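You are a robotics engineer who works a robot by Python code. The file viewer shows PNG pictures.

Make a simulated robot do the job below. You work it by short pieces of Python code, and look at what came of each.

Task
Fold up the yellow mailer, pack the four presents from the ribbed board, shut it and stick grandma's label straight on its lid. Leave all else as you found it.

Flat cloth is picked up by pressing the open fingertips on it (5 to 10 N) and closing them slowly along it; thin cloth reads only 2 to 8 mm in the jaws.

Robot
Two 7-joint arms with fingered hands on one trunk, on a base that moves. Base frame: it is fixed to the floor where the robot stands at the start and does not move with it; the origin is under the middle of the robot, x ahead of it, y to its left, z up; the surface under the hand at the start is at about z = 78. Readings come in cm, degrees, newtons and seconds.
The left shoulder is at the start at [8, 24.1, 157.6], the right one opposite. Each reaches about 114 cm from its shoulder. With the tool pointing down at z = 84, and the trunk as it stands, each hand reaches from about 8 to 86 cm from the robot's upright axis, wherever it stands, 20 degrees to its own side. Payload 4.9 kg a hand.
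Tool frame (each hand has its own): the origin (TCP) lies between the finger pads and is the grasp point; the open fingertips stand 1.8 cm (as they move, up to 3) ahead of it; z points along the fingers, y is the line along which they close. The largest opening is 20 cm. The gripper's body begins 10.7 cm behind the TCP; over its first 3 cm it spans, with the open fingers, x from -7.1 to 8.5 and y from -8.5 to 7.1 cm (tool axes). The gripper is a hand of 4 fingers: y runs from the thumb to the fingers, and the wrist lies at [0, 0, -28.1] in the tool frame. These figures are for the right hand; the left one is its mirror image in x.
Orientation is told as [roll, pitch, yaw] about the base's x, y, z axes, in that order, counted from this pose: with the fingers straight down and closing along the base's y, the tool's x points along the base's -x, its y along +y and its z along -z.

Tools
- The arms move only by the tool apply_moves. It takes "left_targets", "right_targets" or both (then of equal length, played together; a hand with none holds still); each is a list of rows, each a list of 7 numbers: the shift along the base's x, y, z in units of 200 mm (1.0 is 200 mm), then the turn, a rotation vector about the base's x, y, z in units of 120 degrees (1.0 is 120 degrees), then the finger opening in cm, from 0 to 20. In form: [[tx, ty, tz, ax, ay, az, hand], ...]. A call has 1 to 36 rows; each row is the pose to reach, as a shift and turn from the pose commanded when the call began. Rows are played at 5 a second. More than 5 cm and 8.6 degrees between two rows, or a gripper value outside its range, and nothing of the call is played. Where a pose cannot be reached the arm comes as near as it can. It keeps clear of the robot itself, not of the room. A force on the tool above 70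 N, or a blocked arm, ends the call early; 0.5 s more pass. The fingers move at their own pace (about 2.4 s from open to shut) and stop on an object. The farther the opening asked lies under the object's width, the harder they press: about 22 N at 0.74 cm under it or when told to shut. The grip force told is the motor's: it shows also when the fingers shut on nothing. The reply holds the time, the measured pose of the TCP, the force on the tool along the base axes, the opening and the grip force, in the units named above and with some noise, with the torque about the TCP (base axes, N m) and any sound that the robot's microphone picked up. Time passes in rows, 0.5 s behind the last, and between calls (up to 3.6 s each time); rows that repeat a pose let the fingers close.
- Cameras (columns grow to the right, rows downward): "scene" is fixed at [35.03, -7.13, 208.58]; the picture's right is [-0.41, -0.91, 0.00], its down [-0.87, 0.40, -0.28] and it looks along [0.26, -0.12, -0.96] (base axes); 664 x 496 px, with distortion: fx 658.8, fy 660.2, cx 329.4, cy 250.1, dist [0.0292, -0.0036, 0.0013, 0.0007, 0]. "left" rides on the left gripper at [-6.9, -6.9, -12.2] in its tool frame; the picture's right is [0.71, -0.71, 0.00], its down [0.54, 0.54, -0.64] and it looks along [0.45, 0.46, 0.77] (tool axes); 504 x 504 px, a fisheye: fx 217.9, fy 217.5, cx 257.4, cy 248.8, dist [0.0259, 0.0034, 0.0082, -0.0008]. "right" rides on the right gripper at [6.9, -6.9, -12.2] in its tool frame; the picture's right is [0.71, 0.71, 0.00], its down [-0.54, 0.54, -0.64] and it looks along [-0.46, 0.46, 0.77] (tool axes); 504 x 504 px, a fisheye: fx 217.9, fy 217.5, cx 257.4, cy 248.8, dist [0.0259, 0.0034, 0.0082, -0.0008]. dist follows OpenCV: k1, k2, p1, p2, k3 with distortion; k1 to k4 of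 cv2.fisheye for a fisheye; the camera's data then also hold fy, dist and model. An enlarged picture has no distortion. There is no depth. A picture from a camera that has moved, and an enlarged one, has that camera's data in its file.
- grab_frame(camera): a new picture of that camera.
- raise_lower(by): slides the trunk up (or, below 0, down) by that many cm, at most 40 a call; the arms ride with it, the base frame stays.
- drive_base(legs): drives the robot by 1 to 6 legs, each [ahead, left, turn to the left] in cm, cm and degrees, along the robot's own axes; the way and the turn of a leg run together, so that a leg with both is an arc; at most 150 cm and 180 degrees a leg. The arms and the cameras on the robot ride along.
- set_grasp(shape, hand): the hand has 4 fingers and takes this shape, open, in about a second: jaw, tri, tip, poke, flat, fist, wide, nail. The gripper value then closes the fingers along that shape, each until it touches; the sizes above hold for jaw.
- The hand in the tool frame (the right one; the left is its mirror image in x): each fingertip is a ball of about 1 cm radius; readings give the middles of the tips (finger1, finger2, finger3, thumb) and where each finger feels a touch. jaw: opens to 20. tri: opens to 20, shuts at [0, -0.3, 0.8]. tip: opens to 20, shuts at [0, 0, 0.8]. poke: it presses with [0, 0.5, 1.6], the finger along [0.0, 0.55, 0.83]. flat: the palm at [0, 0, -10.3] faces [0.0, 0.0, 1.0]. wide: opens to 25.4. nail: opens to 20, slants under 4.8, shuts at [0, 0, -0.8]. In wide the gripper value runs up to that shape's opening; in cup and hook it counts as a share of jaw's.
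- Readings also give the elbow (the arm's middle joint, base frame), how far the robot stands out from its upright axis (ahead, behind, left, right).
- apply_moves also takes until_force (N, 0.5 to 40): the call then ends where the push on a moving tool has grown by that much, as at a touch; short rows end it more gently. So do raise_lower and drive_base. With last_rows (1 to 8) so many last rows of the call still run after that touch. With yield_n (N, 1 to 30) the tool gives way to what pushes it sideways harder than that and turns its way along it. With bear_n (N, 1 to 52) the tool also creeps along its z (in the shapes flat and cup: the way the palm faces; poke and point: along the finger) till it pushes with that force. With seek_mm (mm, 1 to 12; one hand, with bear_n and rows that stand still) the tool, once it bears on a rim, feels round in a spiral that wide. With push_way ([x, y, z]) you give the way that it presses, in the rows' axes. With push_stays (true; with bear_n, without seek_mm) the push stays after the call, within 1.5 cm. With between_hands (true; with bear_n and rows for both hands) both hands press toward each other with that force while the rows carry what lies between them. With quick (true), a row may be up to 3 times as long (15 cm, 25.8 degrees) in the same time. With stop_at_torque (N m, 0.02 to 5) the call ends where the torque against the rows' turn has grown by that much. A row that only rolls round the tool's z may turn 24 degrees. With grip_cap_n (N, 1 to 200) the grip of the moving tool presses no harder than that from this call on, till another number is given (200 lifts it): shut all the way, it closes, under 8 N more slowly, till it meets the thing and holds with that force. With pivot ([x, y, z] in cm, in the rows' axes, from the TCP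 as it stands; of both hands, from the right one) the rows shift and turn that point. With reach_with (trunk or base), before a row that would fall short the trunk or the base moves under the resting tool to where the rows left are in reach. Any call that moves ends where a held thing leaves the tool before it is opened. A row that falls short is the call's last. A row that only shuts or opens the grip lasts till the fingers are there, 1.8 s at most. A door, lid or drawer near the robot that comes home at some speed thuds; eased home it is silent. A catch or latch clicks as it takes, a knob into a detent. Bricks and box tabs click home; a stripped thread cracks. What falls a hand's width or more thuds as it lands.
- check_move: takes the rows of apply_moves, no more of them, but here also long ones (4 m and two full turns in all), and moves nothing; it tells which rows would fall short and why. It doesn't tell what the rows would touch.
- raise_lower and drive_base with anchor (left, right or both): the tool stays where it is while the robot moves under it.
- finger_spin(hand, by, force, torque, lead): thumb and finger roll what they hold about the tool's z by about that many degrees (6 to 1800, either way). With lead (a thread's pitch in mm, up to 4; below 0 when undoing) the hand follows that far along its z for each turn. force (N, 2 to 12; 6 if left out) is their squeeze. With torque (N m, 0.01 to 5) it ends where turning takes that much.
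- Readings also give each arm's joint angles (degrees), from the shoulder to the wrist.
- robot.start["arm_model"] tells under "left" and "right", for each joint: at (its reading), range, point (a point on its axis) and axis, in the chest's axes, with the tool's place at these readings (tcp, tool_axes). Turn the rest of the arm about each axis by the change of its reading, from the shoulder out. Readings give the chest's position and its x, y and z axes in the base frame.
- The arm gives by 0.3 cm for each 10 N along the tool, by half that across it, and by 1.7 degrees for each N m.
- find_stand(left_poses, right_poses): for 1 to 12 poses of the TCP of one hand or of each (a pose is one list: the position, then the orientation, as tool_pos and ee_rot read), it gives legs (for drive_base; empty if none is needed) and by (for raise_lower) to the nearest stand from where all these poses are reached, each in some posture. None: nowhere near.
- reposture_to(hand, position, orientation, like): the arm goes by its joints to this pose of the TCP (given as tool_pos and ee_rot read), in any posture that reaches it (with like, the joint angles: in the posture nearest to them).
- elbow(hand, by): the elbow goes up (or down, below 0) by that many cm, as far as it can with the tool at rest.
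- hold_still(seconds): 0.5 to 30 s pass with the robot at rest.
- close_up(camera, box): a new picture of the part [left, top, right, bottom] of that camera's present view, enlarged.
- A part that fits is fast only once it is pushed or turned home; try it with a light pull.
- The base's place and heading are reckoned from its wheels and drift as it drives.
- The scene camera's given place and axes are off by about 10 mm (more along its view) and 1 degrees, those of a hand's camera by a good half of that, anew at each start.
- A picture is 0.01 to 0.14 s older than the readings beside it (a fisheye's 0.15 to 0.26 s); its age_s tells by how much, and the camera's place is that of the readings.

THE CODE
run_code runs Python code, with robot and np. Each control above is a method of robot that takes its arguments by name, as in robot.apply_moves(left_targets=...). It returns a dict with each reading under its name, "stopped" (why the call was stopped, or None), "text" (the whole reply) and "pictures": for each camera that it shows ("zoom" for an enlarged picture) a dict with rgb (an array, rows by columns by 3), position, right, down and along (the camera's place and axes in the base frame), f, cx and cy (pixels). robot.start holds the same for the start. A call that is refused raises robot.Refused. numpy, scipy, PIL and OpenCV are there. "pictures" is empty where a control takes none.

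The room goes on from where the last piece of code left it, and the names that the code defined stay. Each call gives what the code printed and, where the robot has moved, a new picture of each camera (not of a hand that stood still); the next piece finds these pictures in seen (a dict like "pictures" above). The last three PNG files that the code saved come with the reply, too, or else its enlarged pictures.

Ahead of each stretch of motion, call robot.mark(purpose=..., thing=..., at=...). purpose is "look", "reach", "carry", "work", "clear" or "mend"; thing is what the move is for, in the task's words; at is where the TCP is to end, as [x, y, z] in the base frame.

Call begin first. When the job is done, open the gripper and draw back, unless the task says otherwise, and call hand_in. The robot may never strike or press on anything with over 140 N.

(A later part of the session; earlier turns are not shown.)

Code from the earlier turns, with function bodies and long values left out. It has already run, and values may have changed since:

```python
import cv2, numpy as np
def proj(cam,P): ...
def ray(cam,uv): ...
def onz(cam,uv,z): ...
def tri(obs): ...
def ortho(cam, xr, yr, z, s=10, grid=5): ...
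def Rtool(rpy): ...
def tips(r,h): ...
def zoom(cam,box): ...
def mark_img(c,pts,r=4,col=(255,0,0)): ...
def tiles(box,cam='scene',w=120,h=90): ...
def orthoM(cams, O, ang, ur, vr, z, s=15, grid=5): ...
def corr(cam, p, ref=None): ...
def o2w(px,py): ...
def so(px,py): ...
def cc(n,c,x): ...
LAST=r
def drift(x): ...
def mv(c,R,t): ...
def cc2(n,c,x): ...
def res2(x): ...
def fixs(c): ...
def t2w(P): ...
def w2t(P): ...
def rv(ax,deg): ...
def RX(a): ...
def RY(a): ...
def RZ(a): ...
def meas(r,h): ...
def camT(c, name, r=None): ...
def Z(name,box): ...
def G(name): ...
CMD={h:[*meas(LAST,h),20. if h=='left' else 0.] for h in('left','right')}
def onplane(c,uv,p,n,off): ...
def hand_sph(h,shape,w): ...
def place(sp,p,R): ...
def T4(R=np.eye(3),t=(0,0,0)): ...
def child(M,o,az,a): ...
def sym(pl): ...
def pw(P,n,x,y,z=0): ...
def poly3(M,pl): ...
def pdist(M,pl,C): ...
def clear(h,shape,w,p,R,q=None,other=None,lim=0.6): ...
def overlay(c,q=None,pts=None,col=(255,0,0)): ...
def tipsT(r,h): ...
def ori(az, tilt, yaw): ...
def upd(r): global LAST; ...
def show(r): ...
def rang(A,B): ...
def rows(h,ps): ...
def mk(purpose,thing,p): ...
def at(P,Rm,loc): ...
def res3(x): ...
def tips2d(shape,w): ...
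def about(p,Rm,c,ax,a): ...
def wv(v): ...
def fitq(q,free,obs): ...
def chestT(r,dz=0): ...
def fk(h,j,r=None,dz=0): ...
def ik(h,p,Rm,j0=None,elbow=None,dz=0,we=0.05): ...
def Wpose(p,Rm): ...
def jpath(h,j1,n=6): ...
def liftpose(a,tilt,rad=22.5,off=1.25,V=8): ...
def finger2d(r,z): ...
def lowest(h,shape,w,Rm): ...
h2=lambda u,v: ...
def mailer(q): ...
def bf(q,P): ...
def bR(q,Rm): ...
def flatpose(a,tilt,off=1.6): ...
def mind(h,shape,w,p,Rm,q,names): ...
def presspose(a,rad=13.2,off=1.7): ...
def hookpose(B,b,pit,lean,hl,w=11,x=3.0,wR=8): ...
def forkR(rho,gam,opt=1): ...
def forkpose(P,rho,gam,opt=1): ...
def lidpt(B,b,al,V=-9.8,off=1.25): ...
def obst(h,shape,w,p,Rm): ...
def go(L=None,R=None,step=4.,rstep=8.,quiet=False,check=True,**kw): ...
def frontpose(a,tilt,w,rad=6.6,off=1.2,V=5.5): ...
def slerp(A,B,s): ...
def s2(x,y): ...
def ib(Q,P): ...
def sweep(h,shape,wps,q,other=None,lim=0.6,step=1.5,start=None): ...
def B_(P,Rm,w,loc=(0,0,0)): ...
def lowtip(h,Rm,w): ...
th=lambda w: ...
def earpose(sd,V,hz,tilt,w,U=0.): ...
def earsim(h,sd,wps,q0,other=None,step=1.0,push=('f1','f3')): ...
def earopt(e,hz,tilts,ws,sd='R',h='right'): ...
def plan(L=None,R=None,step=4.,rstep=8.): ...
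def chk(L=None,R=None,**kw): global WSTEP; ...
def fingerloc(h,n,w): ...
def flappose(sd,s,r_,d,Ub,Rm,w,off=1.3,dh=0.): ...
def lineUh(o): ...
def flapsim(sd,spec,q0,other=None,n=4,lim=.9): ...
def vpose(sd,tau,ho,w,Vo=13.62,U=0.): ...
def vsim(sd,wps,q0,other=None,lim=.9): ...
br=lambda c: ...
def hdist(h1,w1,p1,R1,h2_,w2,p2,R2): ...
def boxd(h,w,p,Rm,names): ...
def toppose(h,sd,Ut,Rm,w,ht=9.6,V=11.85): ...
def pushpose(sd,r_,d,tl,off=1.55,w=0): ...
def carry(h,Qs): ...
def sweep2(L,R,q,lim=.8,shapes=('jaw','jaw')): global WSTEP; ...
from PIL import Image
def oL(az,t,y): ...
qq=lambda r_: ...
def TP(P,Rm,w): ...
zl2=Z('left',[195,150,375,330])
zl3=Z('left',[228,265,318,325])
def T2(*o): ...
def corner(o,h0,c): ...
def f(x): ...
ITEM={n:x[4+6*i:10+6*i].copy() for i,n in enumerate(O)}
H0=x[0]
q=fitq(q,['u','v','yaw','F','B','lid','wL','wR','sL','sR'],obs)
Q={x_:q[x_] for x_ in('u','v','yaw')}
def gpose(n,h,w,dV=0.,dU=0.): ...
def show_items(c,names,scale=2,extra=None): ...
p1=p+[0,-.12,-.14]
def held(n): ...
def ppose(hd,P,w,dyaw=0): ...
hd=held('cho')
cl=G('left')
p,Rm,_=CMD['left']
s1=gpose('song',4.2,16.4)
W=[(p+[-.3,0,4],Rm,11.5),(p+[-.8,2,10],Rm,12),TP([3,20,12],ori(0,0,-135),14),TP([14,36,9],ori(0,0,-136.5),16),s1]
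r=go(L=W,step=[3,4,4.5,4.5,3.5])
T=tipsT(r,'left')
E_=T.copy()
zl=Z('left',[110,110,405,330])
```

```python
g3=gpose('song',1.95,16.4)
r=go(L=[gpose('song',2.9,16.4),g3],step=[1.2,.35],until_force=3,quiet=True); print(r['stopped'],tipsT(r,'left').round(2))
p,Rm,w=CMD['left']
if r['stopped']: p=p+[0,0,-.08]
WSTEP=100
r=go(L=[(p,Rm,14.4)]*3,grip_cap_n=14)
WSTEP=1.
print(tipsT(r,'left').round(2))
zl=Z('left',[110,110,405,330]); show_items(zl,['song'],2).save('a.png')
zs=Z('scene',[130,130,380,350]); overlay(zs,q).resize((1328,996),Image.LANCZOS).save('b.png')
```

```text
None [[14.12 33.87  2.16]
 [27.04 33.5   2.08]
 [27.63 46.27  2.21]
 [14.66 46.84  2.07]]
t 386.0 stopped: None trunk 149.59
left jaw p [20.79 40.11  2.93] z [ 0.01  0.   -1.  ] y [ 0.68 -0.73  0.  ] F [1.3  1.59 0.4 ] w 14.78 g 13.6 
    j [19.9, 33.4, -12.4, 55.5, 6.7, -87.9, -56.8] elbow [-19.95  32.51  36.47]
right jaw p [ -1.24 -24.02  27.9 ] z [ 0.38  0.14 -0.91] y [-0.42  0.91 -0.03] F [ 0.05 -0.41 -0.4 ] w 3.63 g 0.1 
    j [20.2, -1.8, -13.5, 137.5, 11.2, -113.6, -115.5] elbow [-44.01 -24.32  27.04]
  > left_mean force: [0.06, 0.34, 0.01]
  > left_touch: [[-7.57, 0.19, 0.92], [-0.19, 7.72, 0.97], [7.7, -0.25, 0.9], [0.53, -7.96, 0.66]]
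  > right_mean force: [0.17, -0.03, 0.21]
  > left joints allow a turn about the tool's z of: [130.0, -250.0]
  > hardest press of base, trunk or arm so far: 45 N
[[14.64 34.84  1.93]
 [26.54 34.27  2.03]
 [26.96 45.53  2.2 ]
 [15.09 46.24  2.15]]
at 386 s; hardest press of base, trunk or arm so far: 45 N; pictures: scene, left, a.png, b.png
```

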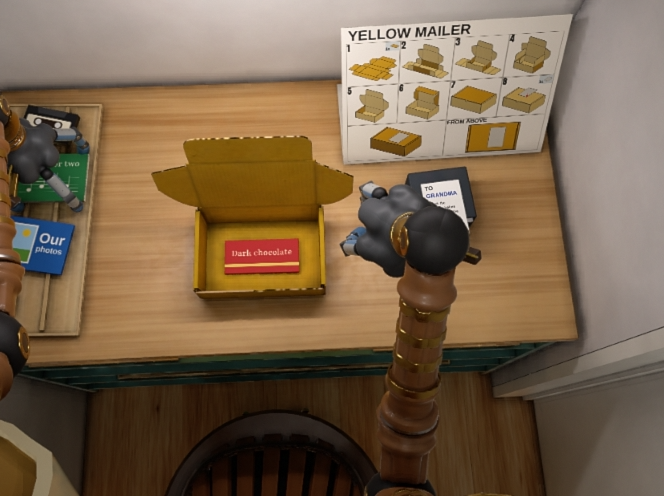

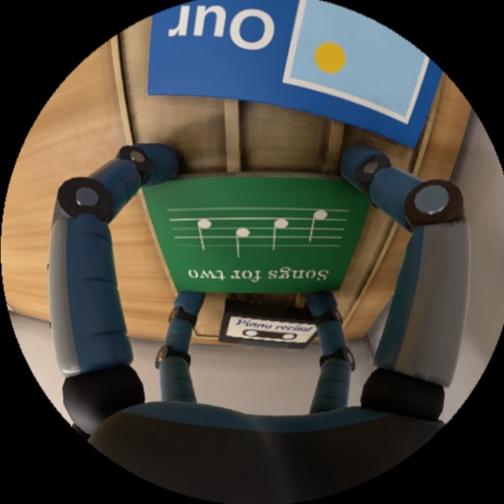

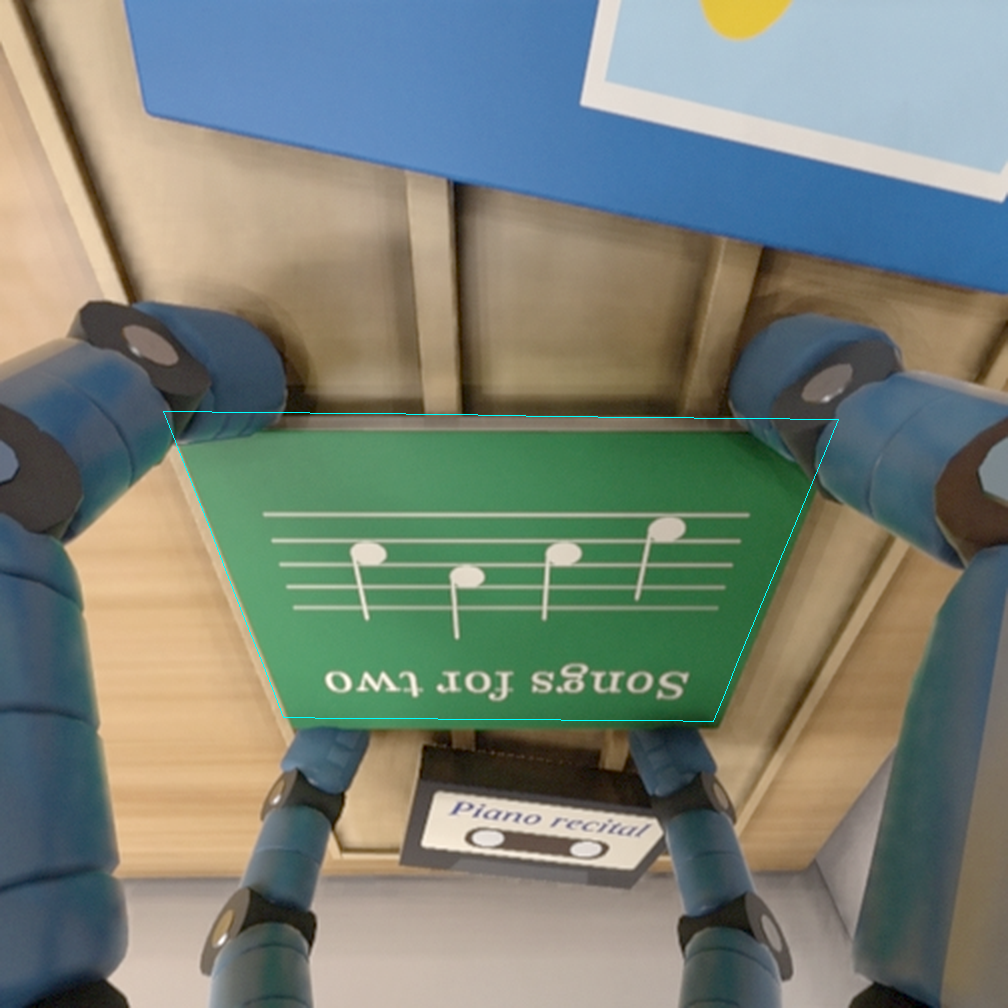

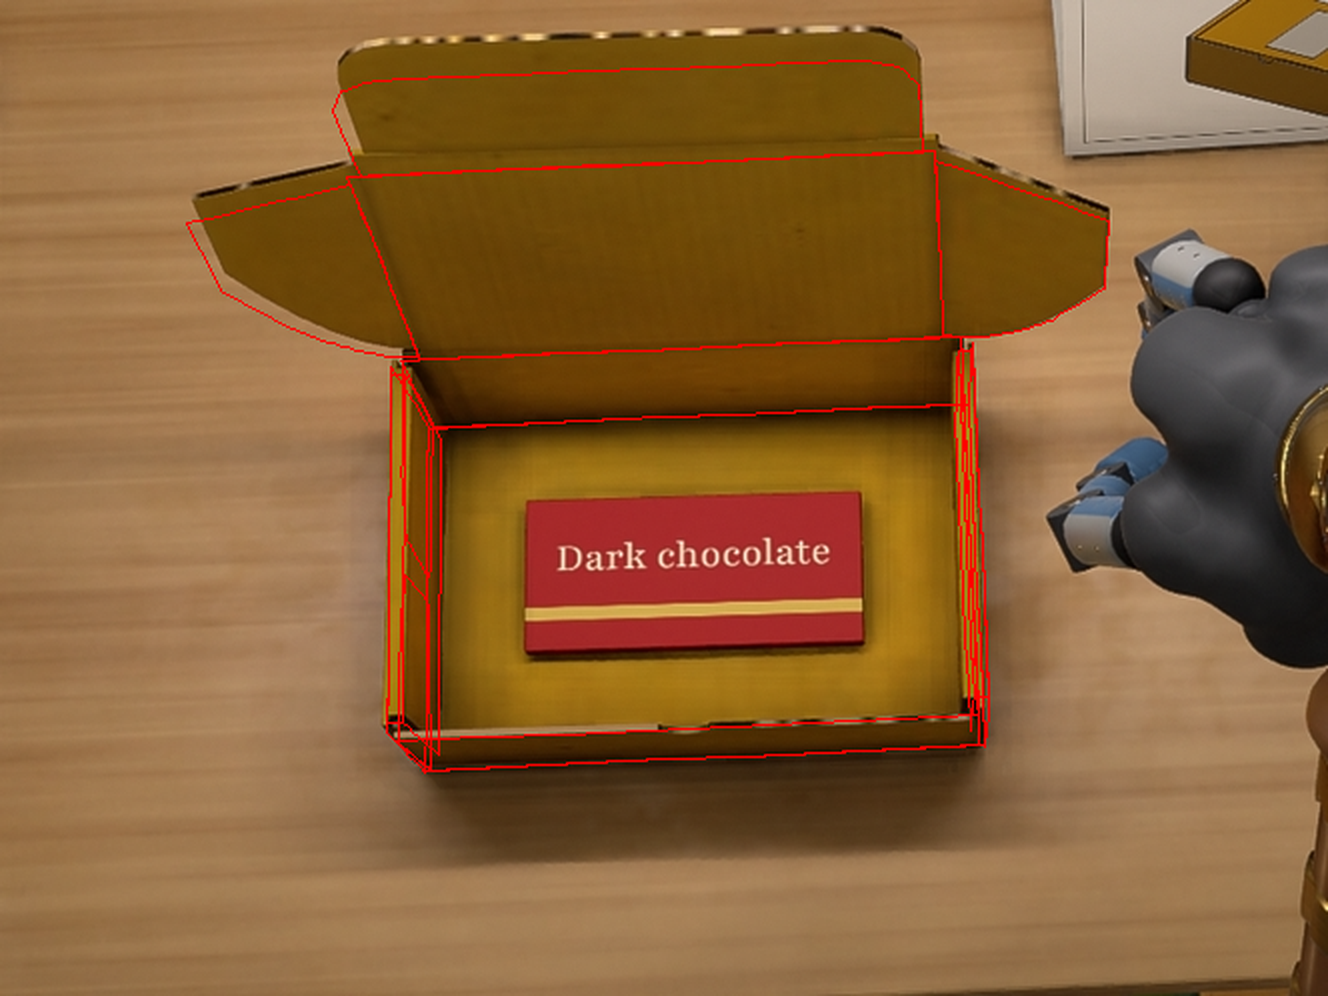

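```python
obs=[(zs,('sL',7.97,-8.15),h2(391,360)),(zs,('sL',7.97,8.15),h2(383,725)),(zs,('sR',7.97,8.15),h2(972,343)),(zs,('sR',7.97,-8.15),h2(984,707)),(zs,('sL',0,8.15),h2(416,763)),(zs,('sR',0,-8.15),h2(984,746)),
(zs,('F',7.87,-12.2),h2(395,731)),(zs,('lid',15.6,11.4),h2(350,153)),(zs,('lid',15.6,-11.4),h2(938,137)),(zs,('B',7.87,12.2),h2(402,350)),(zs,('B',7.87,-12.2),h2(963,339)),
(zs,('wL',6.95,-12.5),h2(193,199)),(zs,('wL',6.95,-6.8),h2(221,270)),(zs,('wR',6.95,12.5),h2(1110,210)),(zs,('wR',6.95,6.8),h2(1106,284))]
q=fitq(q,['u','v','yaw','lid','wL','wR'],obs); Q={x_:q[x_] for x_ in('u','v','yaw')}
def safe(h,W,qx=None,other=None,lim=.3,skip=()):
    bad=[]
    for p,Rm,w in plan(**{('L' if h=='left' else 'R'):W},step=1.2,rstep=4)[h]:
        bad+=[s for s in clear(h,'jaw',w,p,Rm,q if qx is None else qx,other,lim) if not s.startswith(skip)]
    if bad: raise RuntimeError(sorted(bad,key=lambda s:float(s.split()[-1]))[:5])
ITEM['song'][:3]=[20.85,40.26,-2.4]
hd=held('song'); p,Rm,_=CMD['left']; w=14.4
W=[(p+[0,0,1.2],Rm,w),(p+[-3,-1,6],Rm,w),ppose(hd,[0,34,11],w),ppose(hd,[-1.2,20,11.5],w),ppose(hd,[-.8,4,11.5],w),ppose(hd,[-.1,.3,9.5],w),ppose(hd,[0,0,2.4],w)]
safe('left',[(a,b,15) for a,b,_ in W])
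mk('carry','song book',ppose(hd,[0,0,1],w)[0])
r=go(L=W,step=[.8,3,4.5,4.5,4.5,3,2.5])
cl=G('left'); overlay(dict(cl,rgb=np.array(br(cl))),q).resize((1008,1008),Image.LANCZOS).save('b.png'); print(ib(Q,tipsT(r,'left')).round(2))
```

```text
{'u': 2.19, 'v': -2.88, 'yaw': -0.77, 'lid': -6.36, 'wL': -1.36, 'wR': 13.19} rms 0.91
t 391.4 stopped: None trunk 149.8
left jaw p [ 2.23 -3.2   3.76] z [ 0.  0. -1.] y [ 0.7  -0.72  0.  ] F [-0.87  0.3  -0.5 ] w 14.74 g 10.0 
    j [-5.2, 14.7, -30.1, 86.7, 6.9, -99.1, -10.1] elbow [-32.09  20.59  29.25]
right jaw p [ -1.24 -24.19  27.76] z [ 0.38  0.14 -0.91] y [-0.42  0.91 -0.03] F [ 0.15 -0.37  0.7 ] w 3.63 g 0.1 
    j [20.2, -1.7, -13.5, 137.3, 11.2, -113.6, -115.5] elbow [-43.89 -24.09  27.17]
  > left_touch: [[-7.68, 0.31, 0.9], [-0.32, 7.83, 0.95], [7.66, -0.38, 0.76], [0.53, -8.07, 0.7]]
  > left joints allow a turn about the tool's z of: [210.0, -190.0]
  > hardest press of base, trunk or arm so far: 45 N
[[-5.86 -5.98  2.84]
 [ 6.15 -6.05  2.86]
 [ 5.88  5.39  2.91]
 [-5.93  5.74  2.88]]
at 391 s; hardest press of base, trunk or arm so far: 45 N; pictures: scene, left, b.png
```

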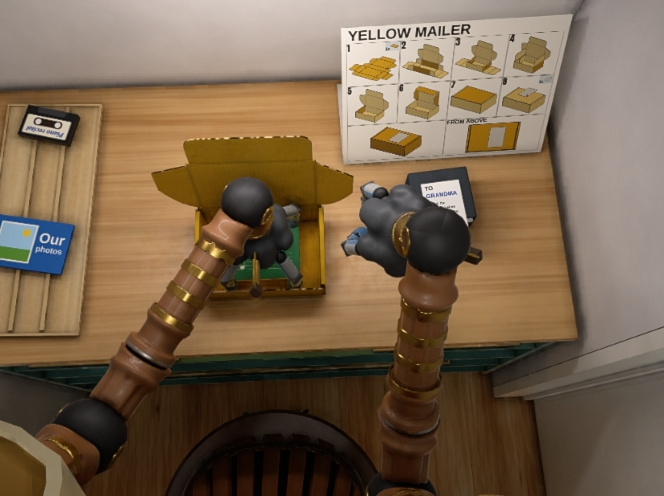

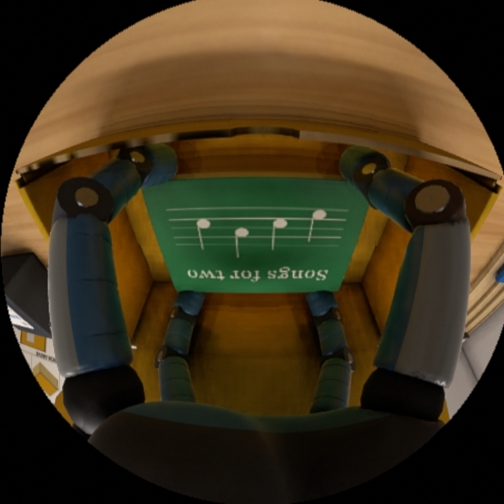

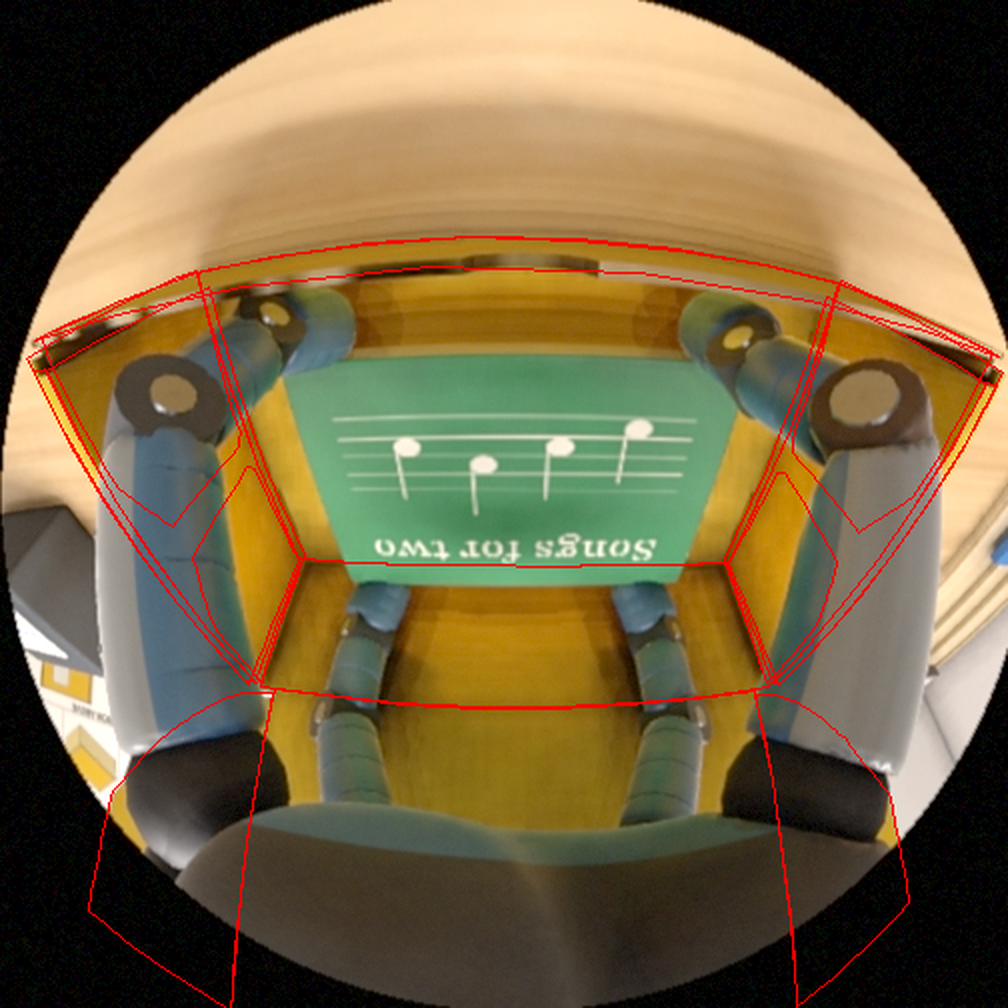

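```python
r=go(L=[ppose(hd,[0,0,.8],14.4)],step=.5,until_force=3,quiet=True); print(r['stopped'],ib(Q,tipsT(r,'left')).round(2),r['left_ft_force'])
p,Rm,_=CMD['left']
mk('clear','song book',p+[0,0,10])
WSTEP=.6
r=go(L=[(p,Rm,15.1),(p,Rm,15.8)],quiet=True)
WSTEP=1.
print(r['left_opening'],r.get('left_touch'))
ITEM['pho'][0]+=.08
s1=gpose('pho',4.2,16.1,dV=-.6)
W=[(p+[0,0,5],Rm,15.8),(p+[-.5,1,9.5],Rm,15.8),TP([1,21,11.5],ori(0,0,-139),16),TP([5,38,8],ori(0,0,-145),16.1),s1]
safe('left',W[1:],lim=.2) if False else None
sv=list(CMD['left']); CMD['left']=list(W[0]); safe('left',W[1:],lim=.3); CMD['left']=sv
mk('reach','photo book',gpose('pho',2.05,16.1,dV=-.6)[0])
r=go(L=W,step=[2.5,4,4.5,4.5,3.5])
T=tipsT(r,'left'); print(T.round(2)); E_=T.copy(); E_[:,2]=2.1
zl=Z('left',[110,110,405,330]); show_items(zl,['pho','cas'],2,E_).save('a.png')
zs=Z('scene',[130,130,380,350]); overlay(zs,q).resize((1328,996),Image.LANCZOS).save('b.png')
```

```text
stopped in row 4 (left hand): the force on the tool changed by as much as was asked; the commanded pose now lies on the row's line, as far along as the tool got [[-5.91 -5.7   1.61]
 [ 6.1  -5.77  1.62]
 [ 5.83  5.67  1.66]
 [-6.02  5.98  1.71]] [0.2, 0.6, 0.2]
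15.91 [None, [0.75, 10.42, -1.66], None, None]
t 399.0 stopped: None trunk 149.58
left jaw p [ 6.65 42.69  4.99] z [ 0. -0. -1.] y [ 0.56 -0.83  0.  ] F [ 0.41 -0.48 -0.1 ] w 16.1 g 0.2 
    j [27.2, 14.6, -9.8, 86.6, 2.5, -100.8, -73.1] elbow [-32.92  30.54  29.46]
right jaw p [ -1.28 -24.23  27.83] z [ 0.38  0.14 -0.91] y [-0.42  0.91 -0.03] F [-0.67  0.06 -0.9 ] w 3.63 g 0.0 
    j [20.2, -1.7, -13.5, 137.3, 11.2, -113.6, -115.5] elbow [-43.89 -24.09  27.17]
  > left joints allow a turn about the tool's z of: [100.0, -250.0]
  > hardest press of base, trunk or arm so far: 45 N
[[-0.8  37.58  4.08]
 [11.7  35.32  4.16]
 [14.06 47.79  4.07]
 [ 1.6  50.15  4.16]]
at 399 s; hardest press of base, trunk or arm so far: 45 N; pictures: scene, left, a.png, b.png
```

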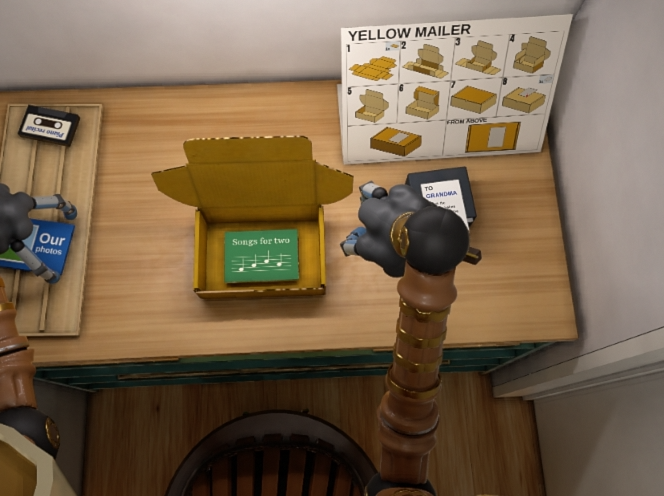

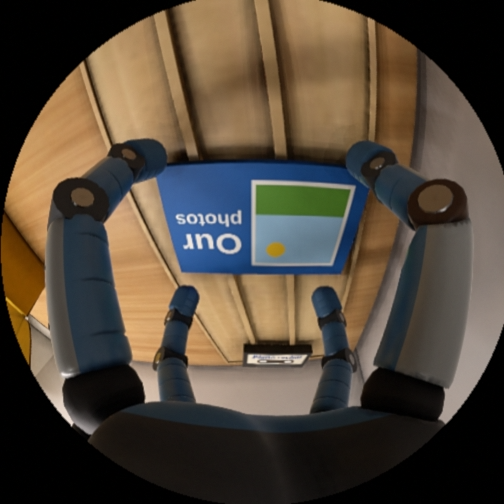

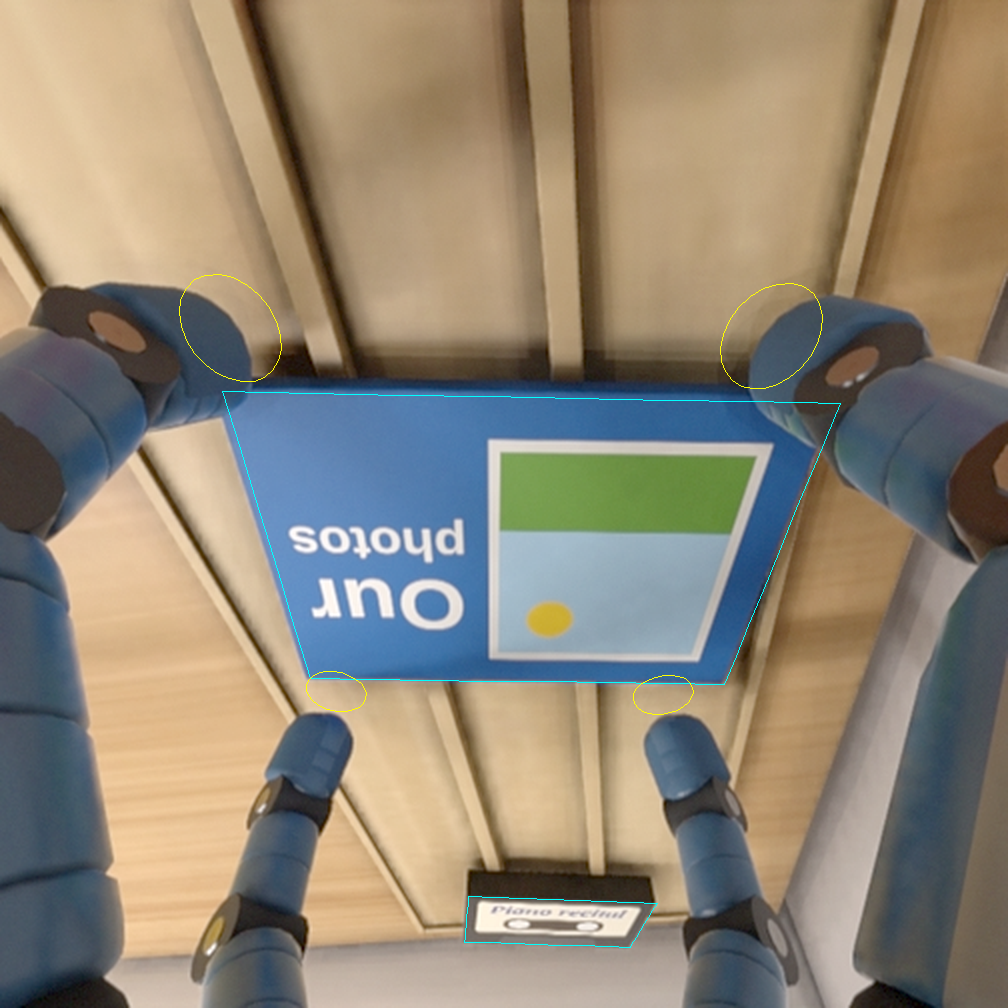

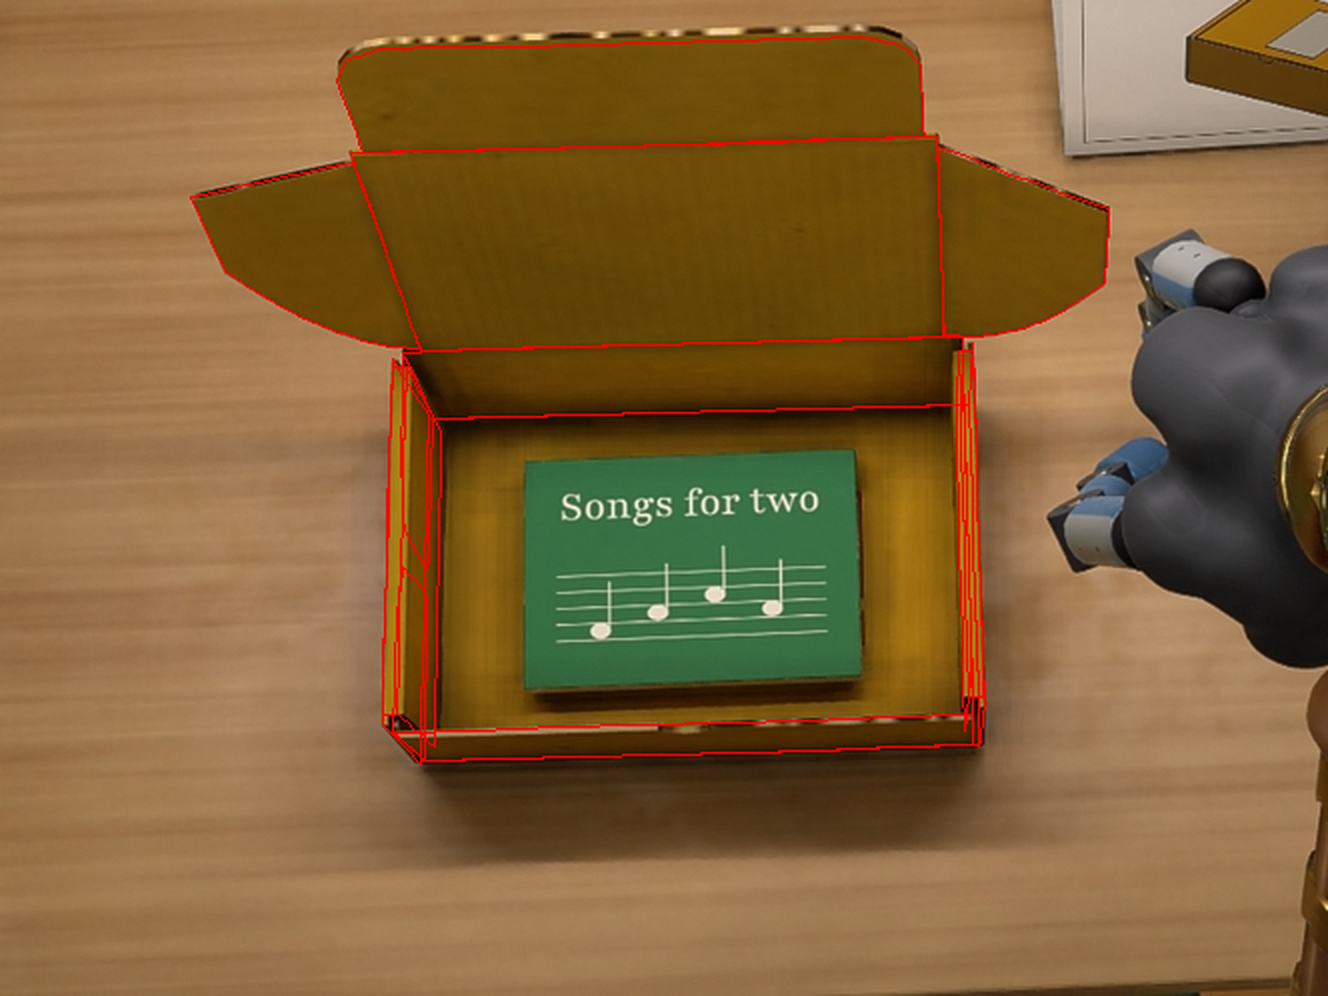

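```python
r=go(L=[gpose('pho',2.9,16.1,dV=-.5,dU=.05),gpose('pho',1.97,16.1,dV=-.5,dU=.05)],step=[1.2,.35],until_force=3,quiet=True); print(r['stopped'],tipsT(r,'left').round(2))
p,Rm,w=CMD['left']
if r['stopped']: p=p+[0,0,-.08]
WSTEP=100
r=go(L=[(p,Rm,14.2)]*3,grip_cap_n=14)
WSTEP=1.
print(tipsT(r,'left').round(2))
zl=Z('left',[110,110,405,330]); show_items(zl,['pho'],2).save('a.png')
```

```text
None [[-0.46 37.83  1.93]
 [12.15 35.57  1.93]
 [14.52 48.03  1.84]
 [ 2.05 50.4   1.93]]
t 401.9 stopped: None trunk 149.58
left jaw p [ 7.13 42.82  2.78] z [ 0. -0. -1.] y [ 0.56 -0.83  0.  ] F [-0.02 -1.84  0.8 ] w 14.51 g 13.1 
    j [27.1, 14.8, -9.8, 83.3, 2.6, -97.7, -73.0] elbow [-33.13  30.37  29.47]
right jaw p [ -1.28 -24.25  27.83] z [ 0.38  0.14 -0.91] y [-0.42  0.91 -0.03] F [ 0.28 -0.97 -0.2 ] w 3.63 g 0.0 
    j [20.2, -1.7, -13.5, 137.3, 11.2, -113.6, -115.5] elbow [-43.89 -24.09  27.17]
  > left_mean force: [-0.26, -0.28, 0.21]
  > left_touch: [[-7.64, 0.09, 0.91], [-0.11, 7.45, 0.91], [7.47, 0.02, 0.95], [0.49, -7.74, 0.62]]
  > right_mean force: [0.15, 0.07, 0.12]
  > left joints allow a turn about the tool's z of: [100.0, -250.0]
  > hardest press of base, trunk or arm so far: 45 N
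[[ 0.18 38.45  1.97]
 [11.98 36.5   1.94]
 [14.08 46.96  2.06]
 [ 2.47 49.6   1.82]]
at 402 s; hardest press of base, trunk or arm so far: 45 N; pictures: scene, left, a.png
```

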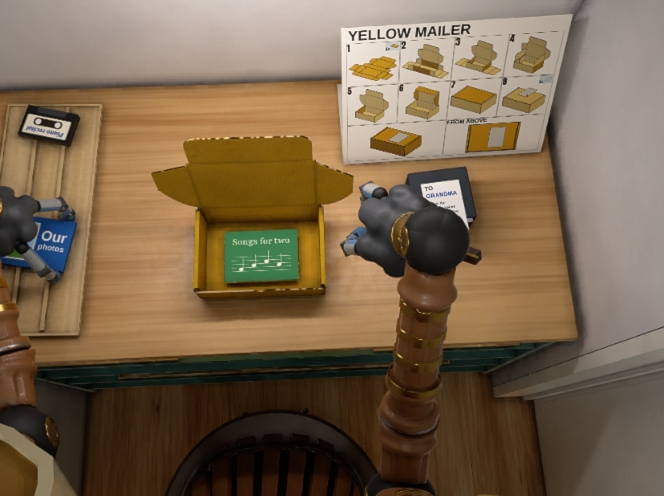

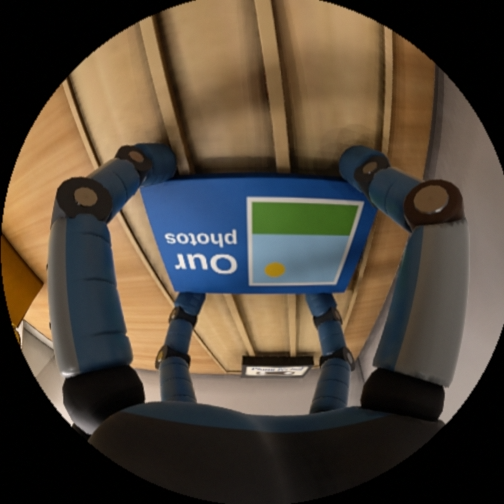

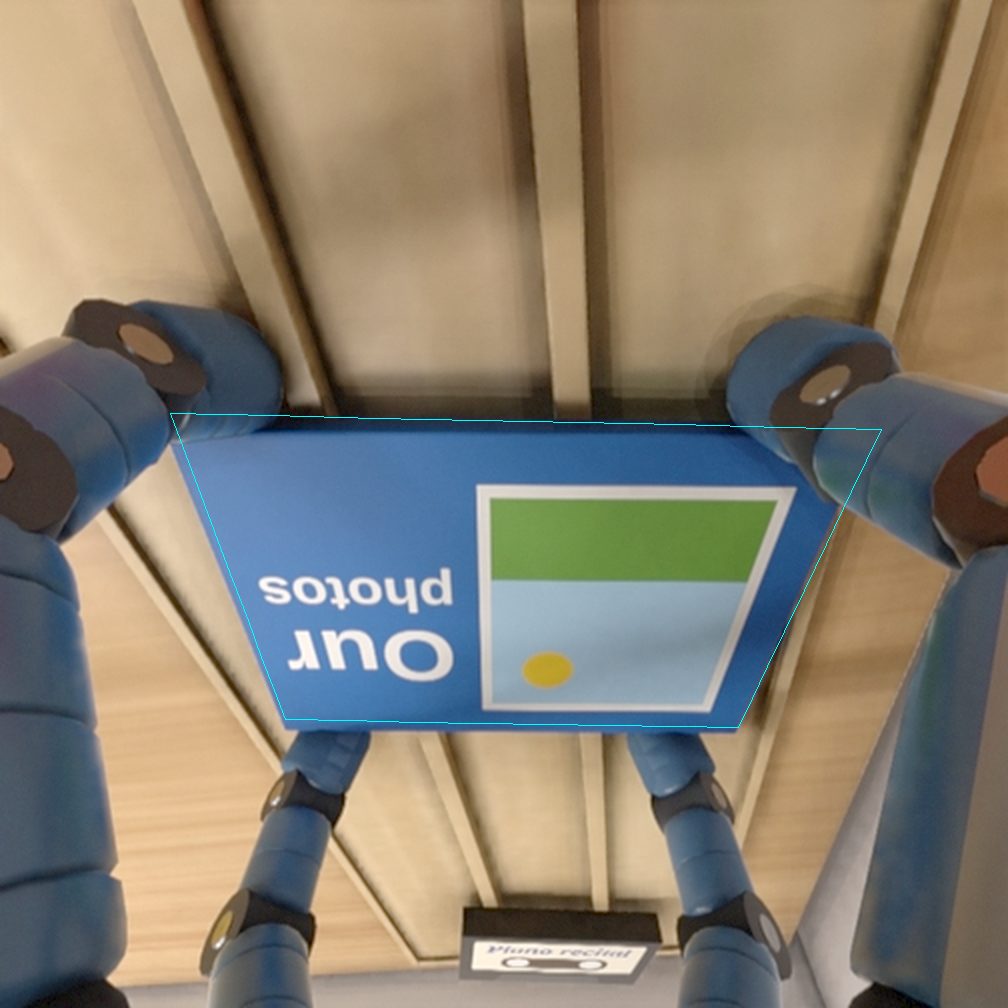

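```python
ITEM['pho'][:3]=[7.25,43.25,-11.5]
hd=held('pho'); p,Rm,_=CMD['left']; w=14.2
W=[(p+[0,0,1.2],Rm,w),(p+[-1.5,-2,6],Rm,w),ppose(hd,[0,33,11],w,-6),ppose(hd,[-1.2,20,11.5],w,-2),ppose(hd,[-.8,4,11.5],w),ppose(hd,[-.1,.3,9.5],w),ppose(hd,[-.05,0,3.0],w)]
safe('left',[(a,b,14.7) for a,b,_ in W])
mk('carry','photo book',ppose(hd,[0,0,1.8],w)[0])
r=go(L=W,step=[.8,3,4.5,4.5,4.5,3,2.5],quiet=True); print(r['left_touch'],r['left_grasp_force'])
r=go(L=[ppose(hd,[-.05,0,1.55],w)],step=.5,until_force=3); print(ib(Q,tipsT(r,'left')).round(2))
cg=gpose('cas',2.3,11.3)
for dz in(0,-8,-12,-16,-20): print(dz,ik('left',cg[0],cg[1],dz=dz))
cl=G('left'); overlay(dict(cl,rgb=np.array(br(cl))),q).resize((1008,1008),Image.LANCZOS).save('b.png')
```

```text
[[-7.68, 0.32, 0.92], [-0.14, 7.56, 0.92], [7.56, -0.21, 0.82], [0.53, -7.98, 0.65]] 10.4
t 408.4 stopped: stopped in row 4 (left hand): the force on the tool changed by as much as was asked; the commanded pose now lies on the row's line, as far along as the tool got trunk 149.78
left jaw p [ 2.03 -3.36  3.29] z [ 0. -0. -1.] y [ 0.71 -0.71  0.  ] F [0.43 0.82 0.9 ] w 14.54 g 10.3 
    j [-6.0, 14.6, -29.0, 86.0, 7.2, -98.5, -9.6] elbow [-32.33  20.35  29.68]
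right jaw p [ -1.27 -24.28  27.82] z [ 0.38  0.14 -0.91] y [-0.42  0.91 -0.03] F [-0.76  0.56 -0.3 ] w 3.63 g 0.0 
    j [20.2, -1.7, -13.5, 137.3, 11.2, -113.6, -115.5] elbow [-44.04 -24.13  27.06]
  > left_touch: [[-7.72, 0.29, 0.88], [-0.25, 7.59, 0.88], [7.64, -0.13, 0.89], [0.54, -7.93, 0.72]]
  > left joints allow a turn about the tool's z of: [210.0, -190.0]
  > hardest press of base, trunk or arm so far: 45 N
  > stopped in row 4 (left hand): the force on the tool changed by as much as was asked; the commanded pose now lies on the row's line, as far along as the tool got
[[-6.02 -6.27  2.45]
 [ 5.82 -5.91  2.41]
 [ 5.75  5.14  2.45]
 [-6.21  5.37  2.48]]
0 (array([ 13.27,  57.59,  -8.72,  11.03,   7.83, -64.03, -70.85]), np.float64(3.783596763765994), array([-7.8 , 32.4 , 51.36]))
-8 (array([ 14.03,  62.91, -16.98,  11.04,  15.69, -72.01, -70.08]), np.float64(1.2217663230639642), array([-6.16, 32.77, 47.03]))
-12 (array([ 14.29,  65.55, -19.78,  11.17,  18.5 , -75.94, -69.82]), np.float64(0.15661858916381008), array([-5.47, 32.93, 44.91]))
-16 (array([ 17.66,  60.23, -21.7 ,  28.77,  18.74, -87.33, -66.8 ]), np.float64(0.0010268262240395384), array([-7.55, 34.74, 37.01]))
-20 (array([ 19.04,  59.43, -22.06,  36.37,  18.91, -93.68, -65.55]), np.float64(0.0006424500499273358), array([-8.08, 35.57, 32.43]))
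at 408 s; hardest press of base, trunk or arm so far: 45 N; pictures: scene, left, b.png
```

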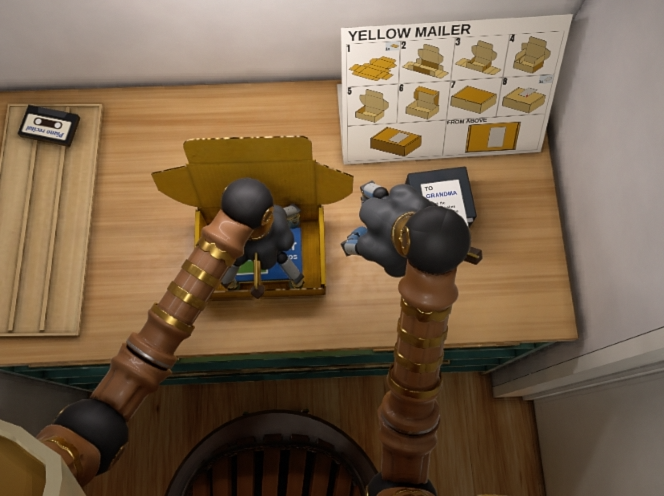

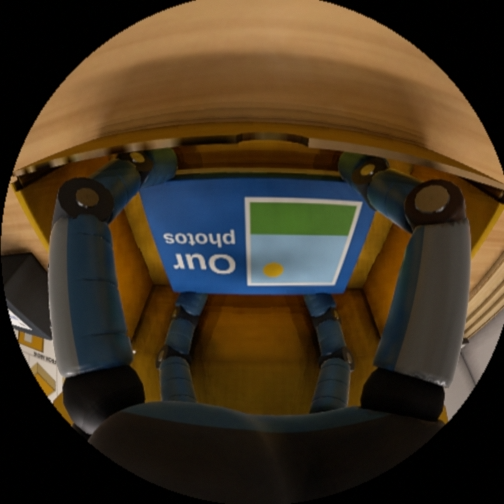

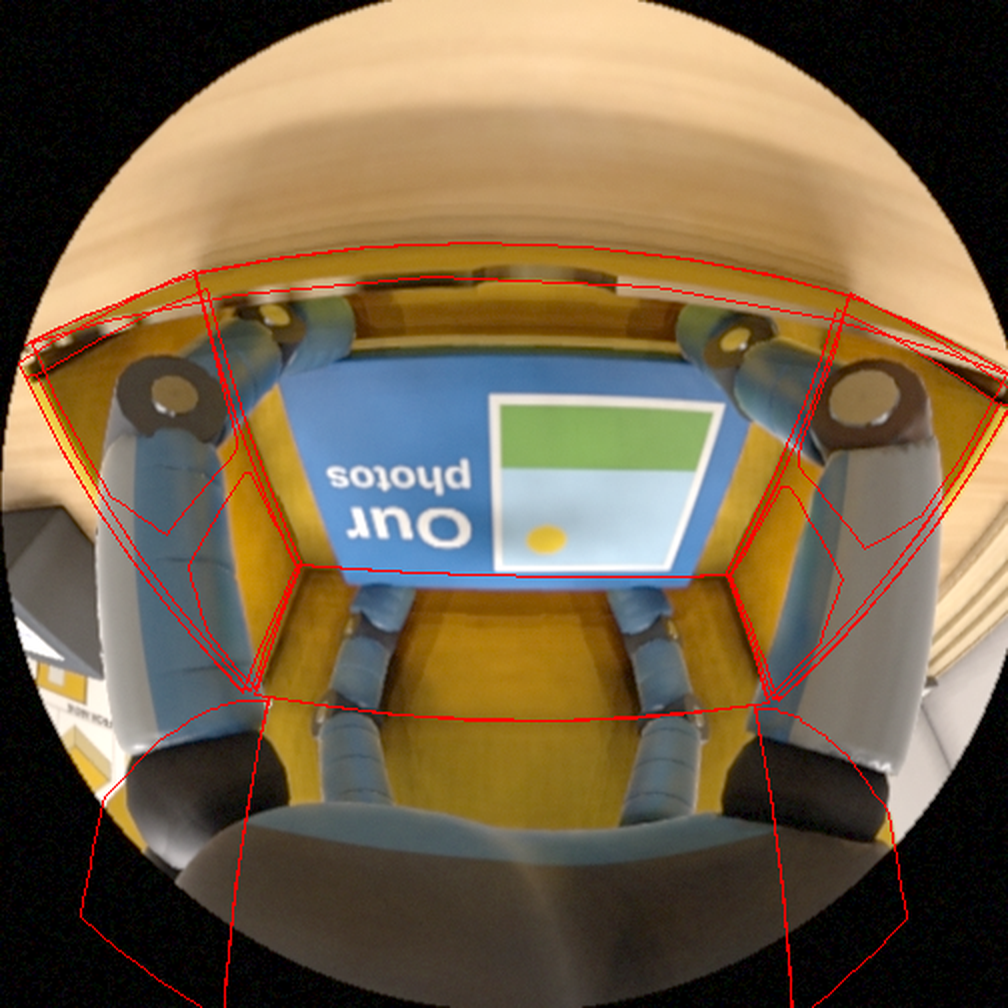

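```python
print([onz(zl2,h2(*uv),0).round(2) for uv in((30,878),(200,880),(560,884))])
print([onz(zl3,h2(*uv),0).round(2) for uv in((5,694),(300,697),(900,702))])
cg=gpose('cas',2.75,11.3); sp,nm=hand_sph('left','jaw',11.3); C_,r_=place(sp,cg[0],cg[1]); i=(C_[:,0]+r_).argmax(); print('max U',(C_[i,0]+r_[i]).round(2),nm[i],'max V',(C_[:,1]+r_).max().round(2))
p,Rm,w=CMD['right']; print(obst('right','jaw',w,p+[0,0,-16],Rm),clear('right','jaw',w,p+[0,0,-16],Rm,q,None,4))
cs=G('scene'); print([onz(cs,uv,0).round(2) for uv in((60,89),(150,86),(300,81))])
```

```text
[array([42.99, 24.96,  0.  ]), array([43.  , 32.85,  0.  ]), array([43.01, 49.55,  0.  ])]
[array([42.83, 32.43,  0.  ]), array([42.83, 38.6 ,  0.  ]), array([42.76, 51.12,  0.  ])]
max U 41.92 f31 max V 50.29
{'disp': 7.9, 'label': 8.5, 'card': 23.3} []
[array([42.57, 40.87,  0.  ]), array([42.56, 21.32,  0.  ]), array([ 42.47, -11.66,   0.  ])]
at 408 s; hardest press of base, trunk or arm so far: 45 N; pictures: none, as the robot has not moved
```

```python
p,Rm,_=CMD['left']
mk('clear','photo book',p+[0,0,10])
WSTEP=.6
r=go(L=[(p,Rm,14.9),(p,Rm,15.6)],quiet=True)
WSTEP=1.
print(r['left_opening'],r.get('left_touch'))
hv=gpose('cas',22,11.2); hv=(hv[0]+[-2.5,0,0],hv[1],11.2)
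W=[(p+[.1,0,4.5],Rm,15.6),(p+[-.4,1,9],Rm,15.2),TP([1,21,14],ori(0,3,-139),13.5),TP([14,35,19],ori(0,3,-145),12),hv]
sv=list(CMD['left']); CMD['left']=list(W[0]); safe('left',W[1:],lim=.4); CMD['left']=sv
chk(L=W)
mk('reach','cassette',gpose('cas',2.75,11.2)[0])
r=go(L=W,step=[2.5,4,4.5,4.5,4.5],quiet=True)
r=robot.raise_lower(by=-16.5); upd(r); show(r)
T=tipsT(r,'left'); print(T.round(2))
zl=Z('left',[130,110,385,330]); show_items(zl,['cas'],2).save('a.png')
zs=Z('scene',[130,130,380,350]); overlay(zs,q).resize((1328,996),Image.LANCZOS).save('b.png')
```

```text
15.52 None
every row is in reach
t 417.4 stopped: None trunk 133.33
left jaw p [30.59 41.22  6.48] z [ 0.01  0.01 -1.  ] y [ 0.51 -0.86 -0.  ] F [-0.5  -0.09  0.4 ] w 11.19 g 0.0 
    j [18.4, 51.7, -14.0, 50.7, 10.8, -100.9, -66.9] elbow [-11.15  34.77  30.68]
right jaw p [ -1.32 -24.12  11.32] z [ 0.38  0.14 -0.91] y [-0.42  0.91 -0.04] F [ 0.46 -1.43 -0.2 ] w 3.63 g 0.0 
    j [19.0, -1.8, -12.3, 137.5, 11.3, -113.6, -115.5] elbow [-44.22 -24.4   10.47]
  > hardest press of base, trunk or arm so far: 45 N
[[24.93 37.91  5.65]
 [33.93 35.56  5.67]
 [36.28 44.58  5.77]
 [27.3  46.91  5.69]]
at 417 s; hardest press of base, trunk or arm so far: 45 N; pictures: scene, right, left, a.png, b.png
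```

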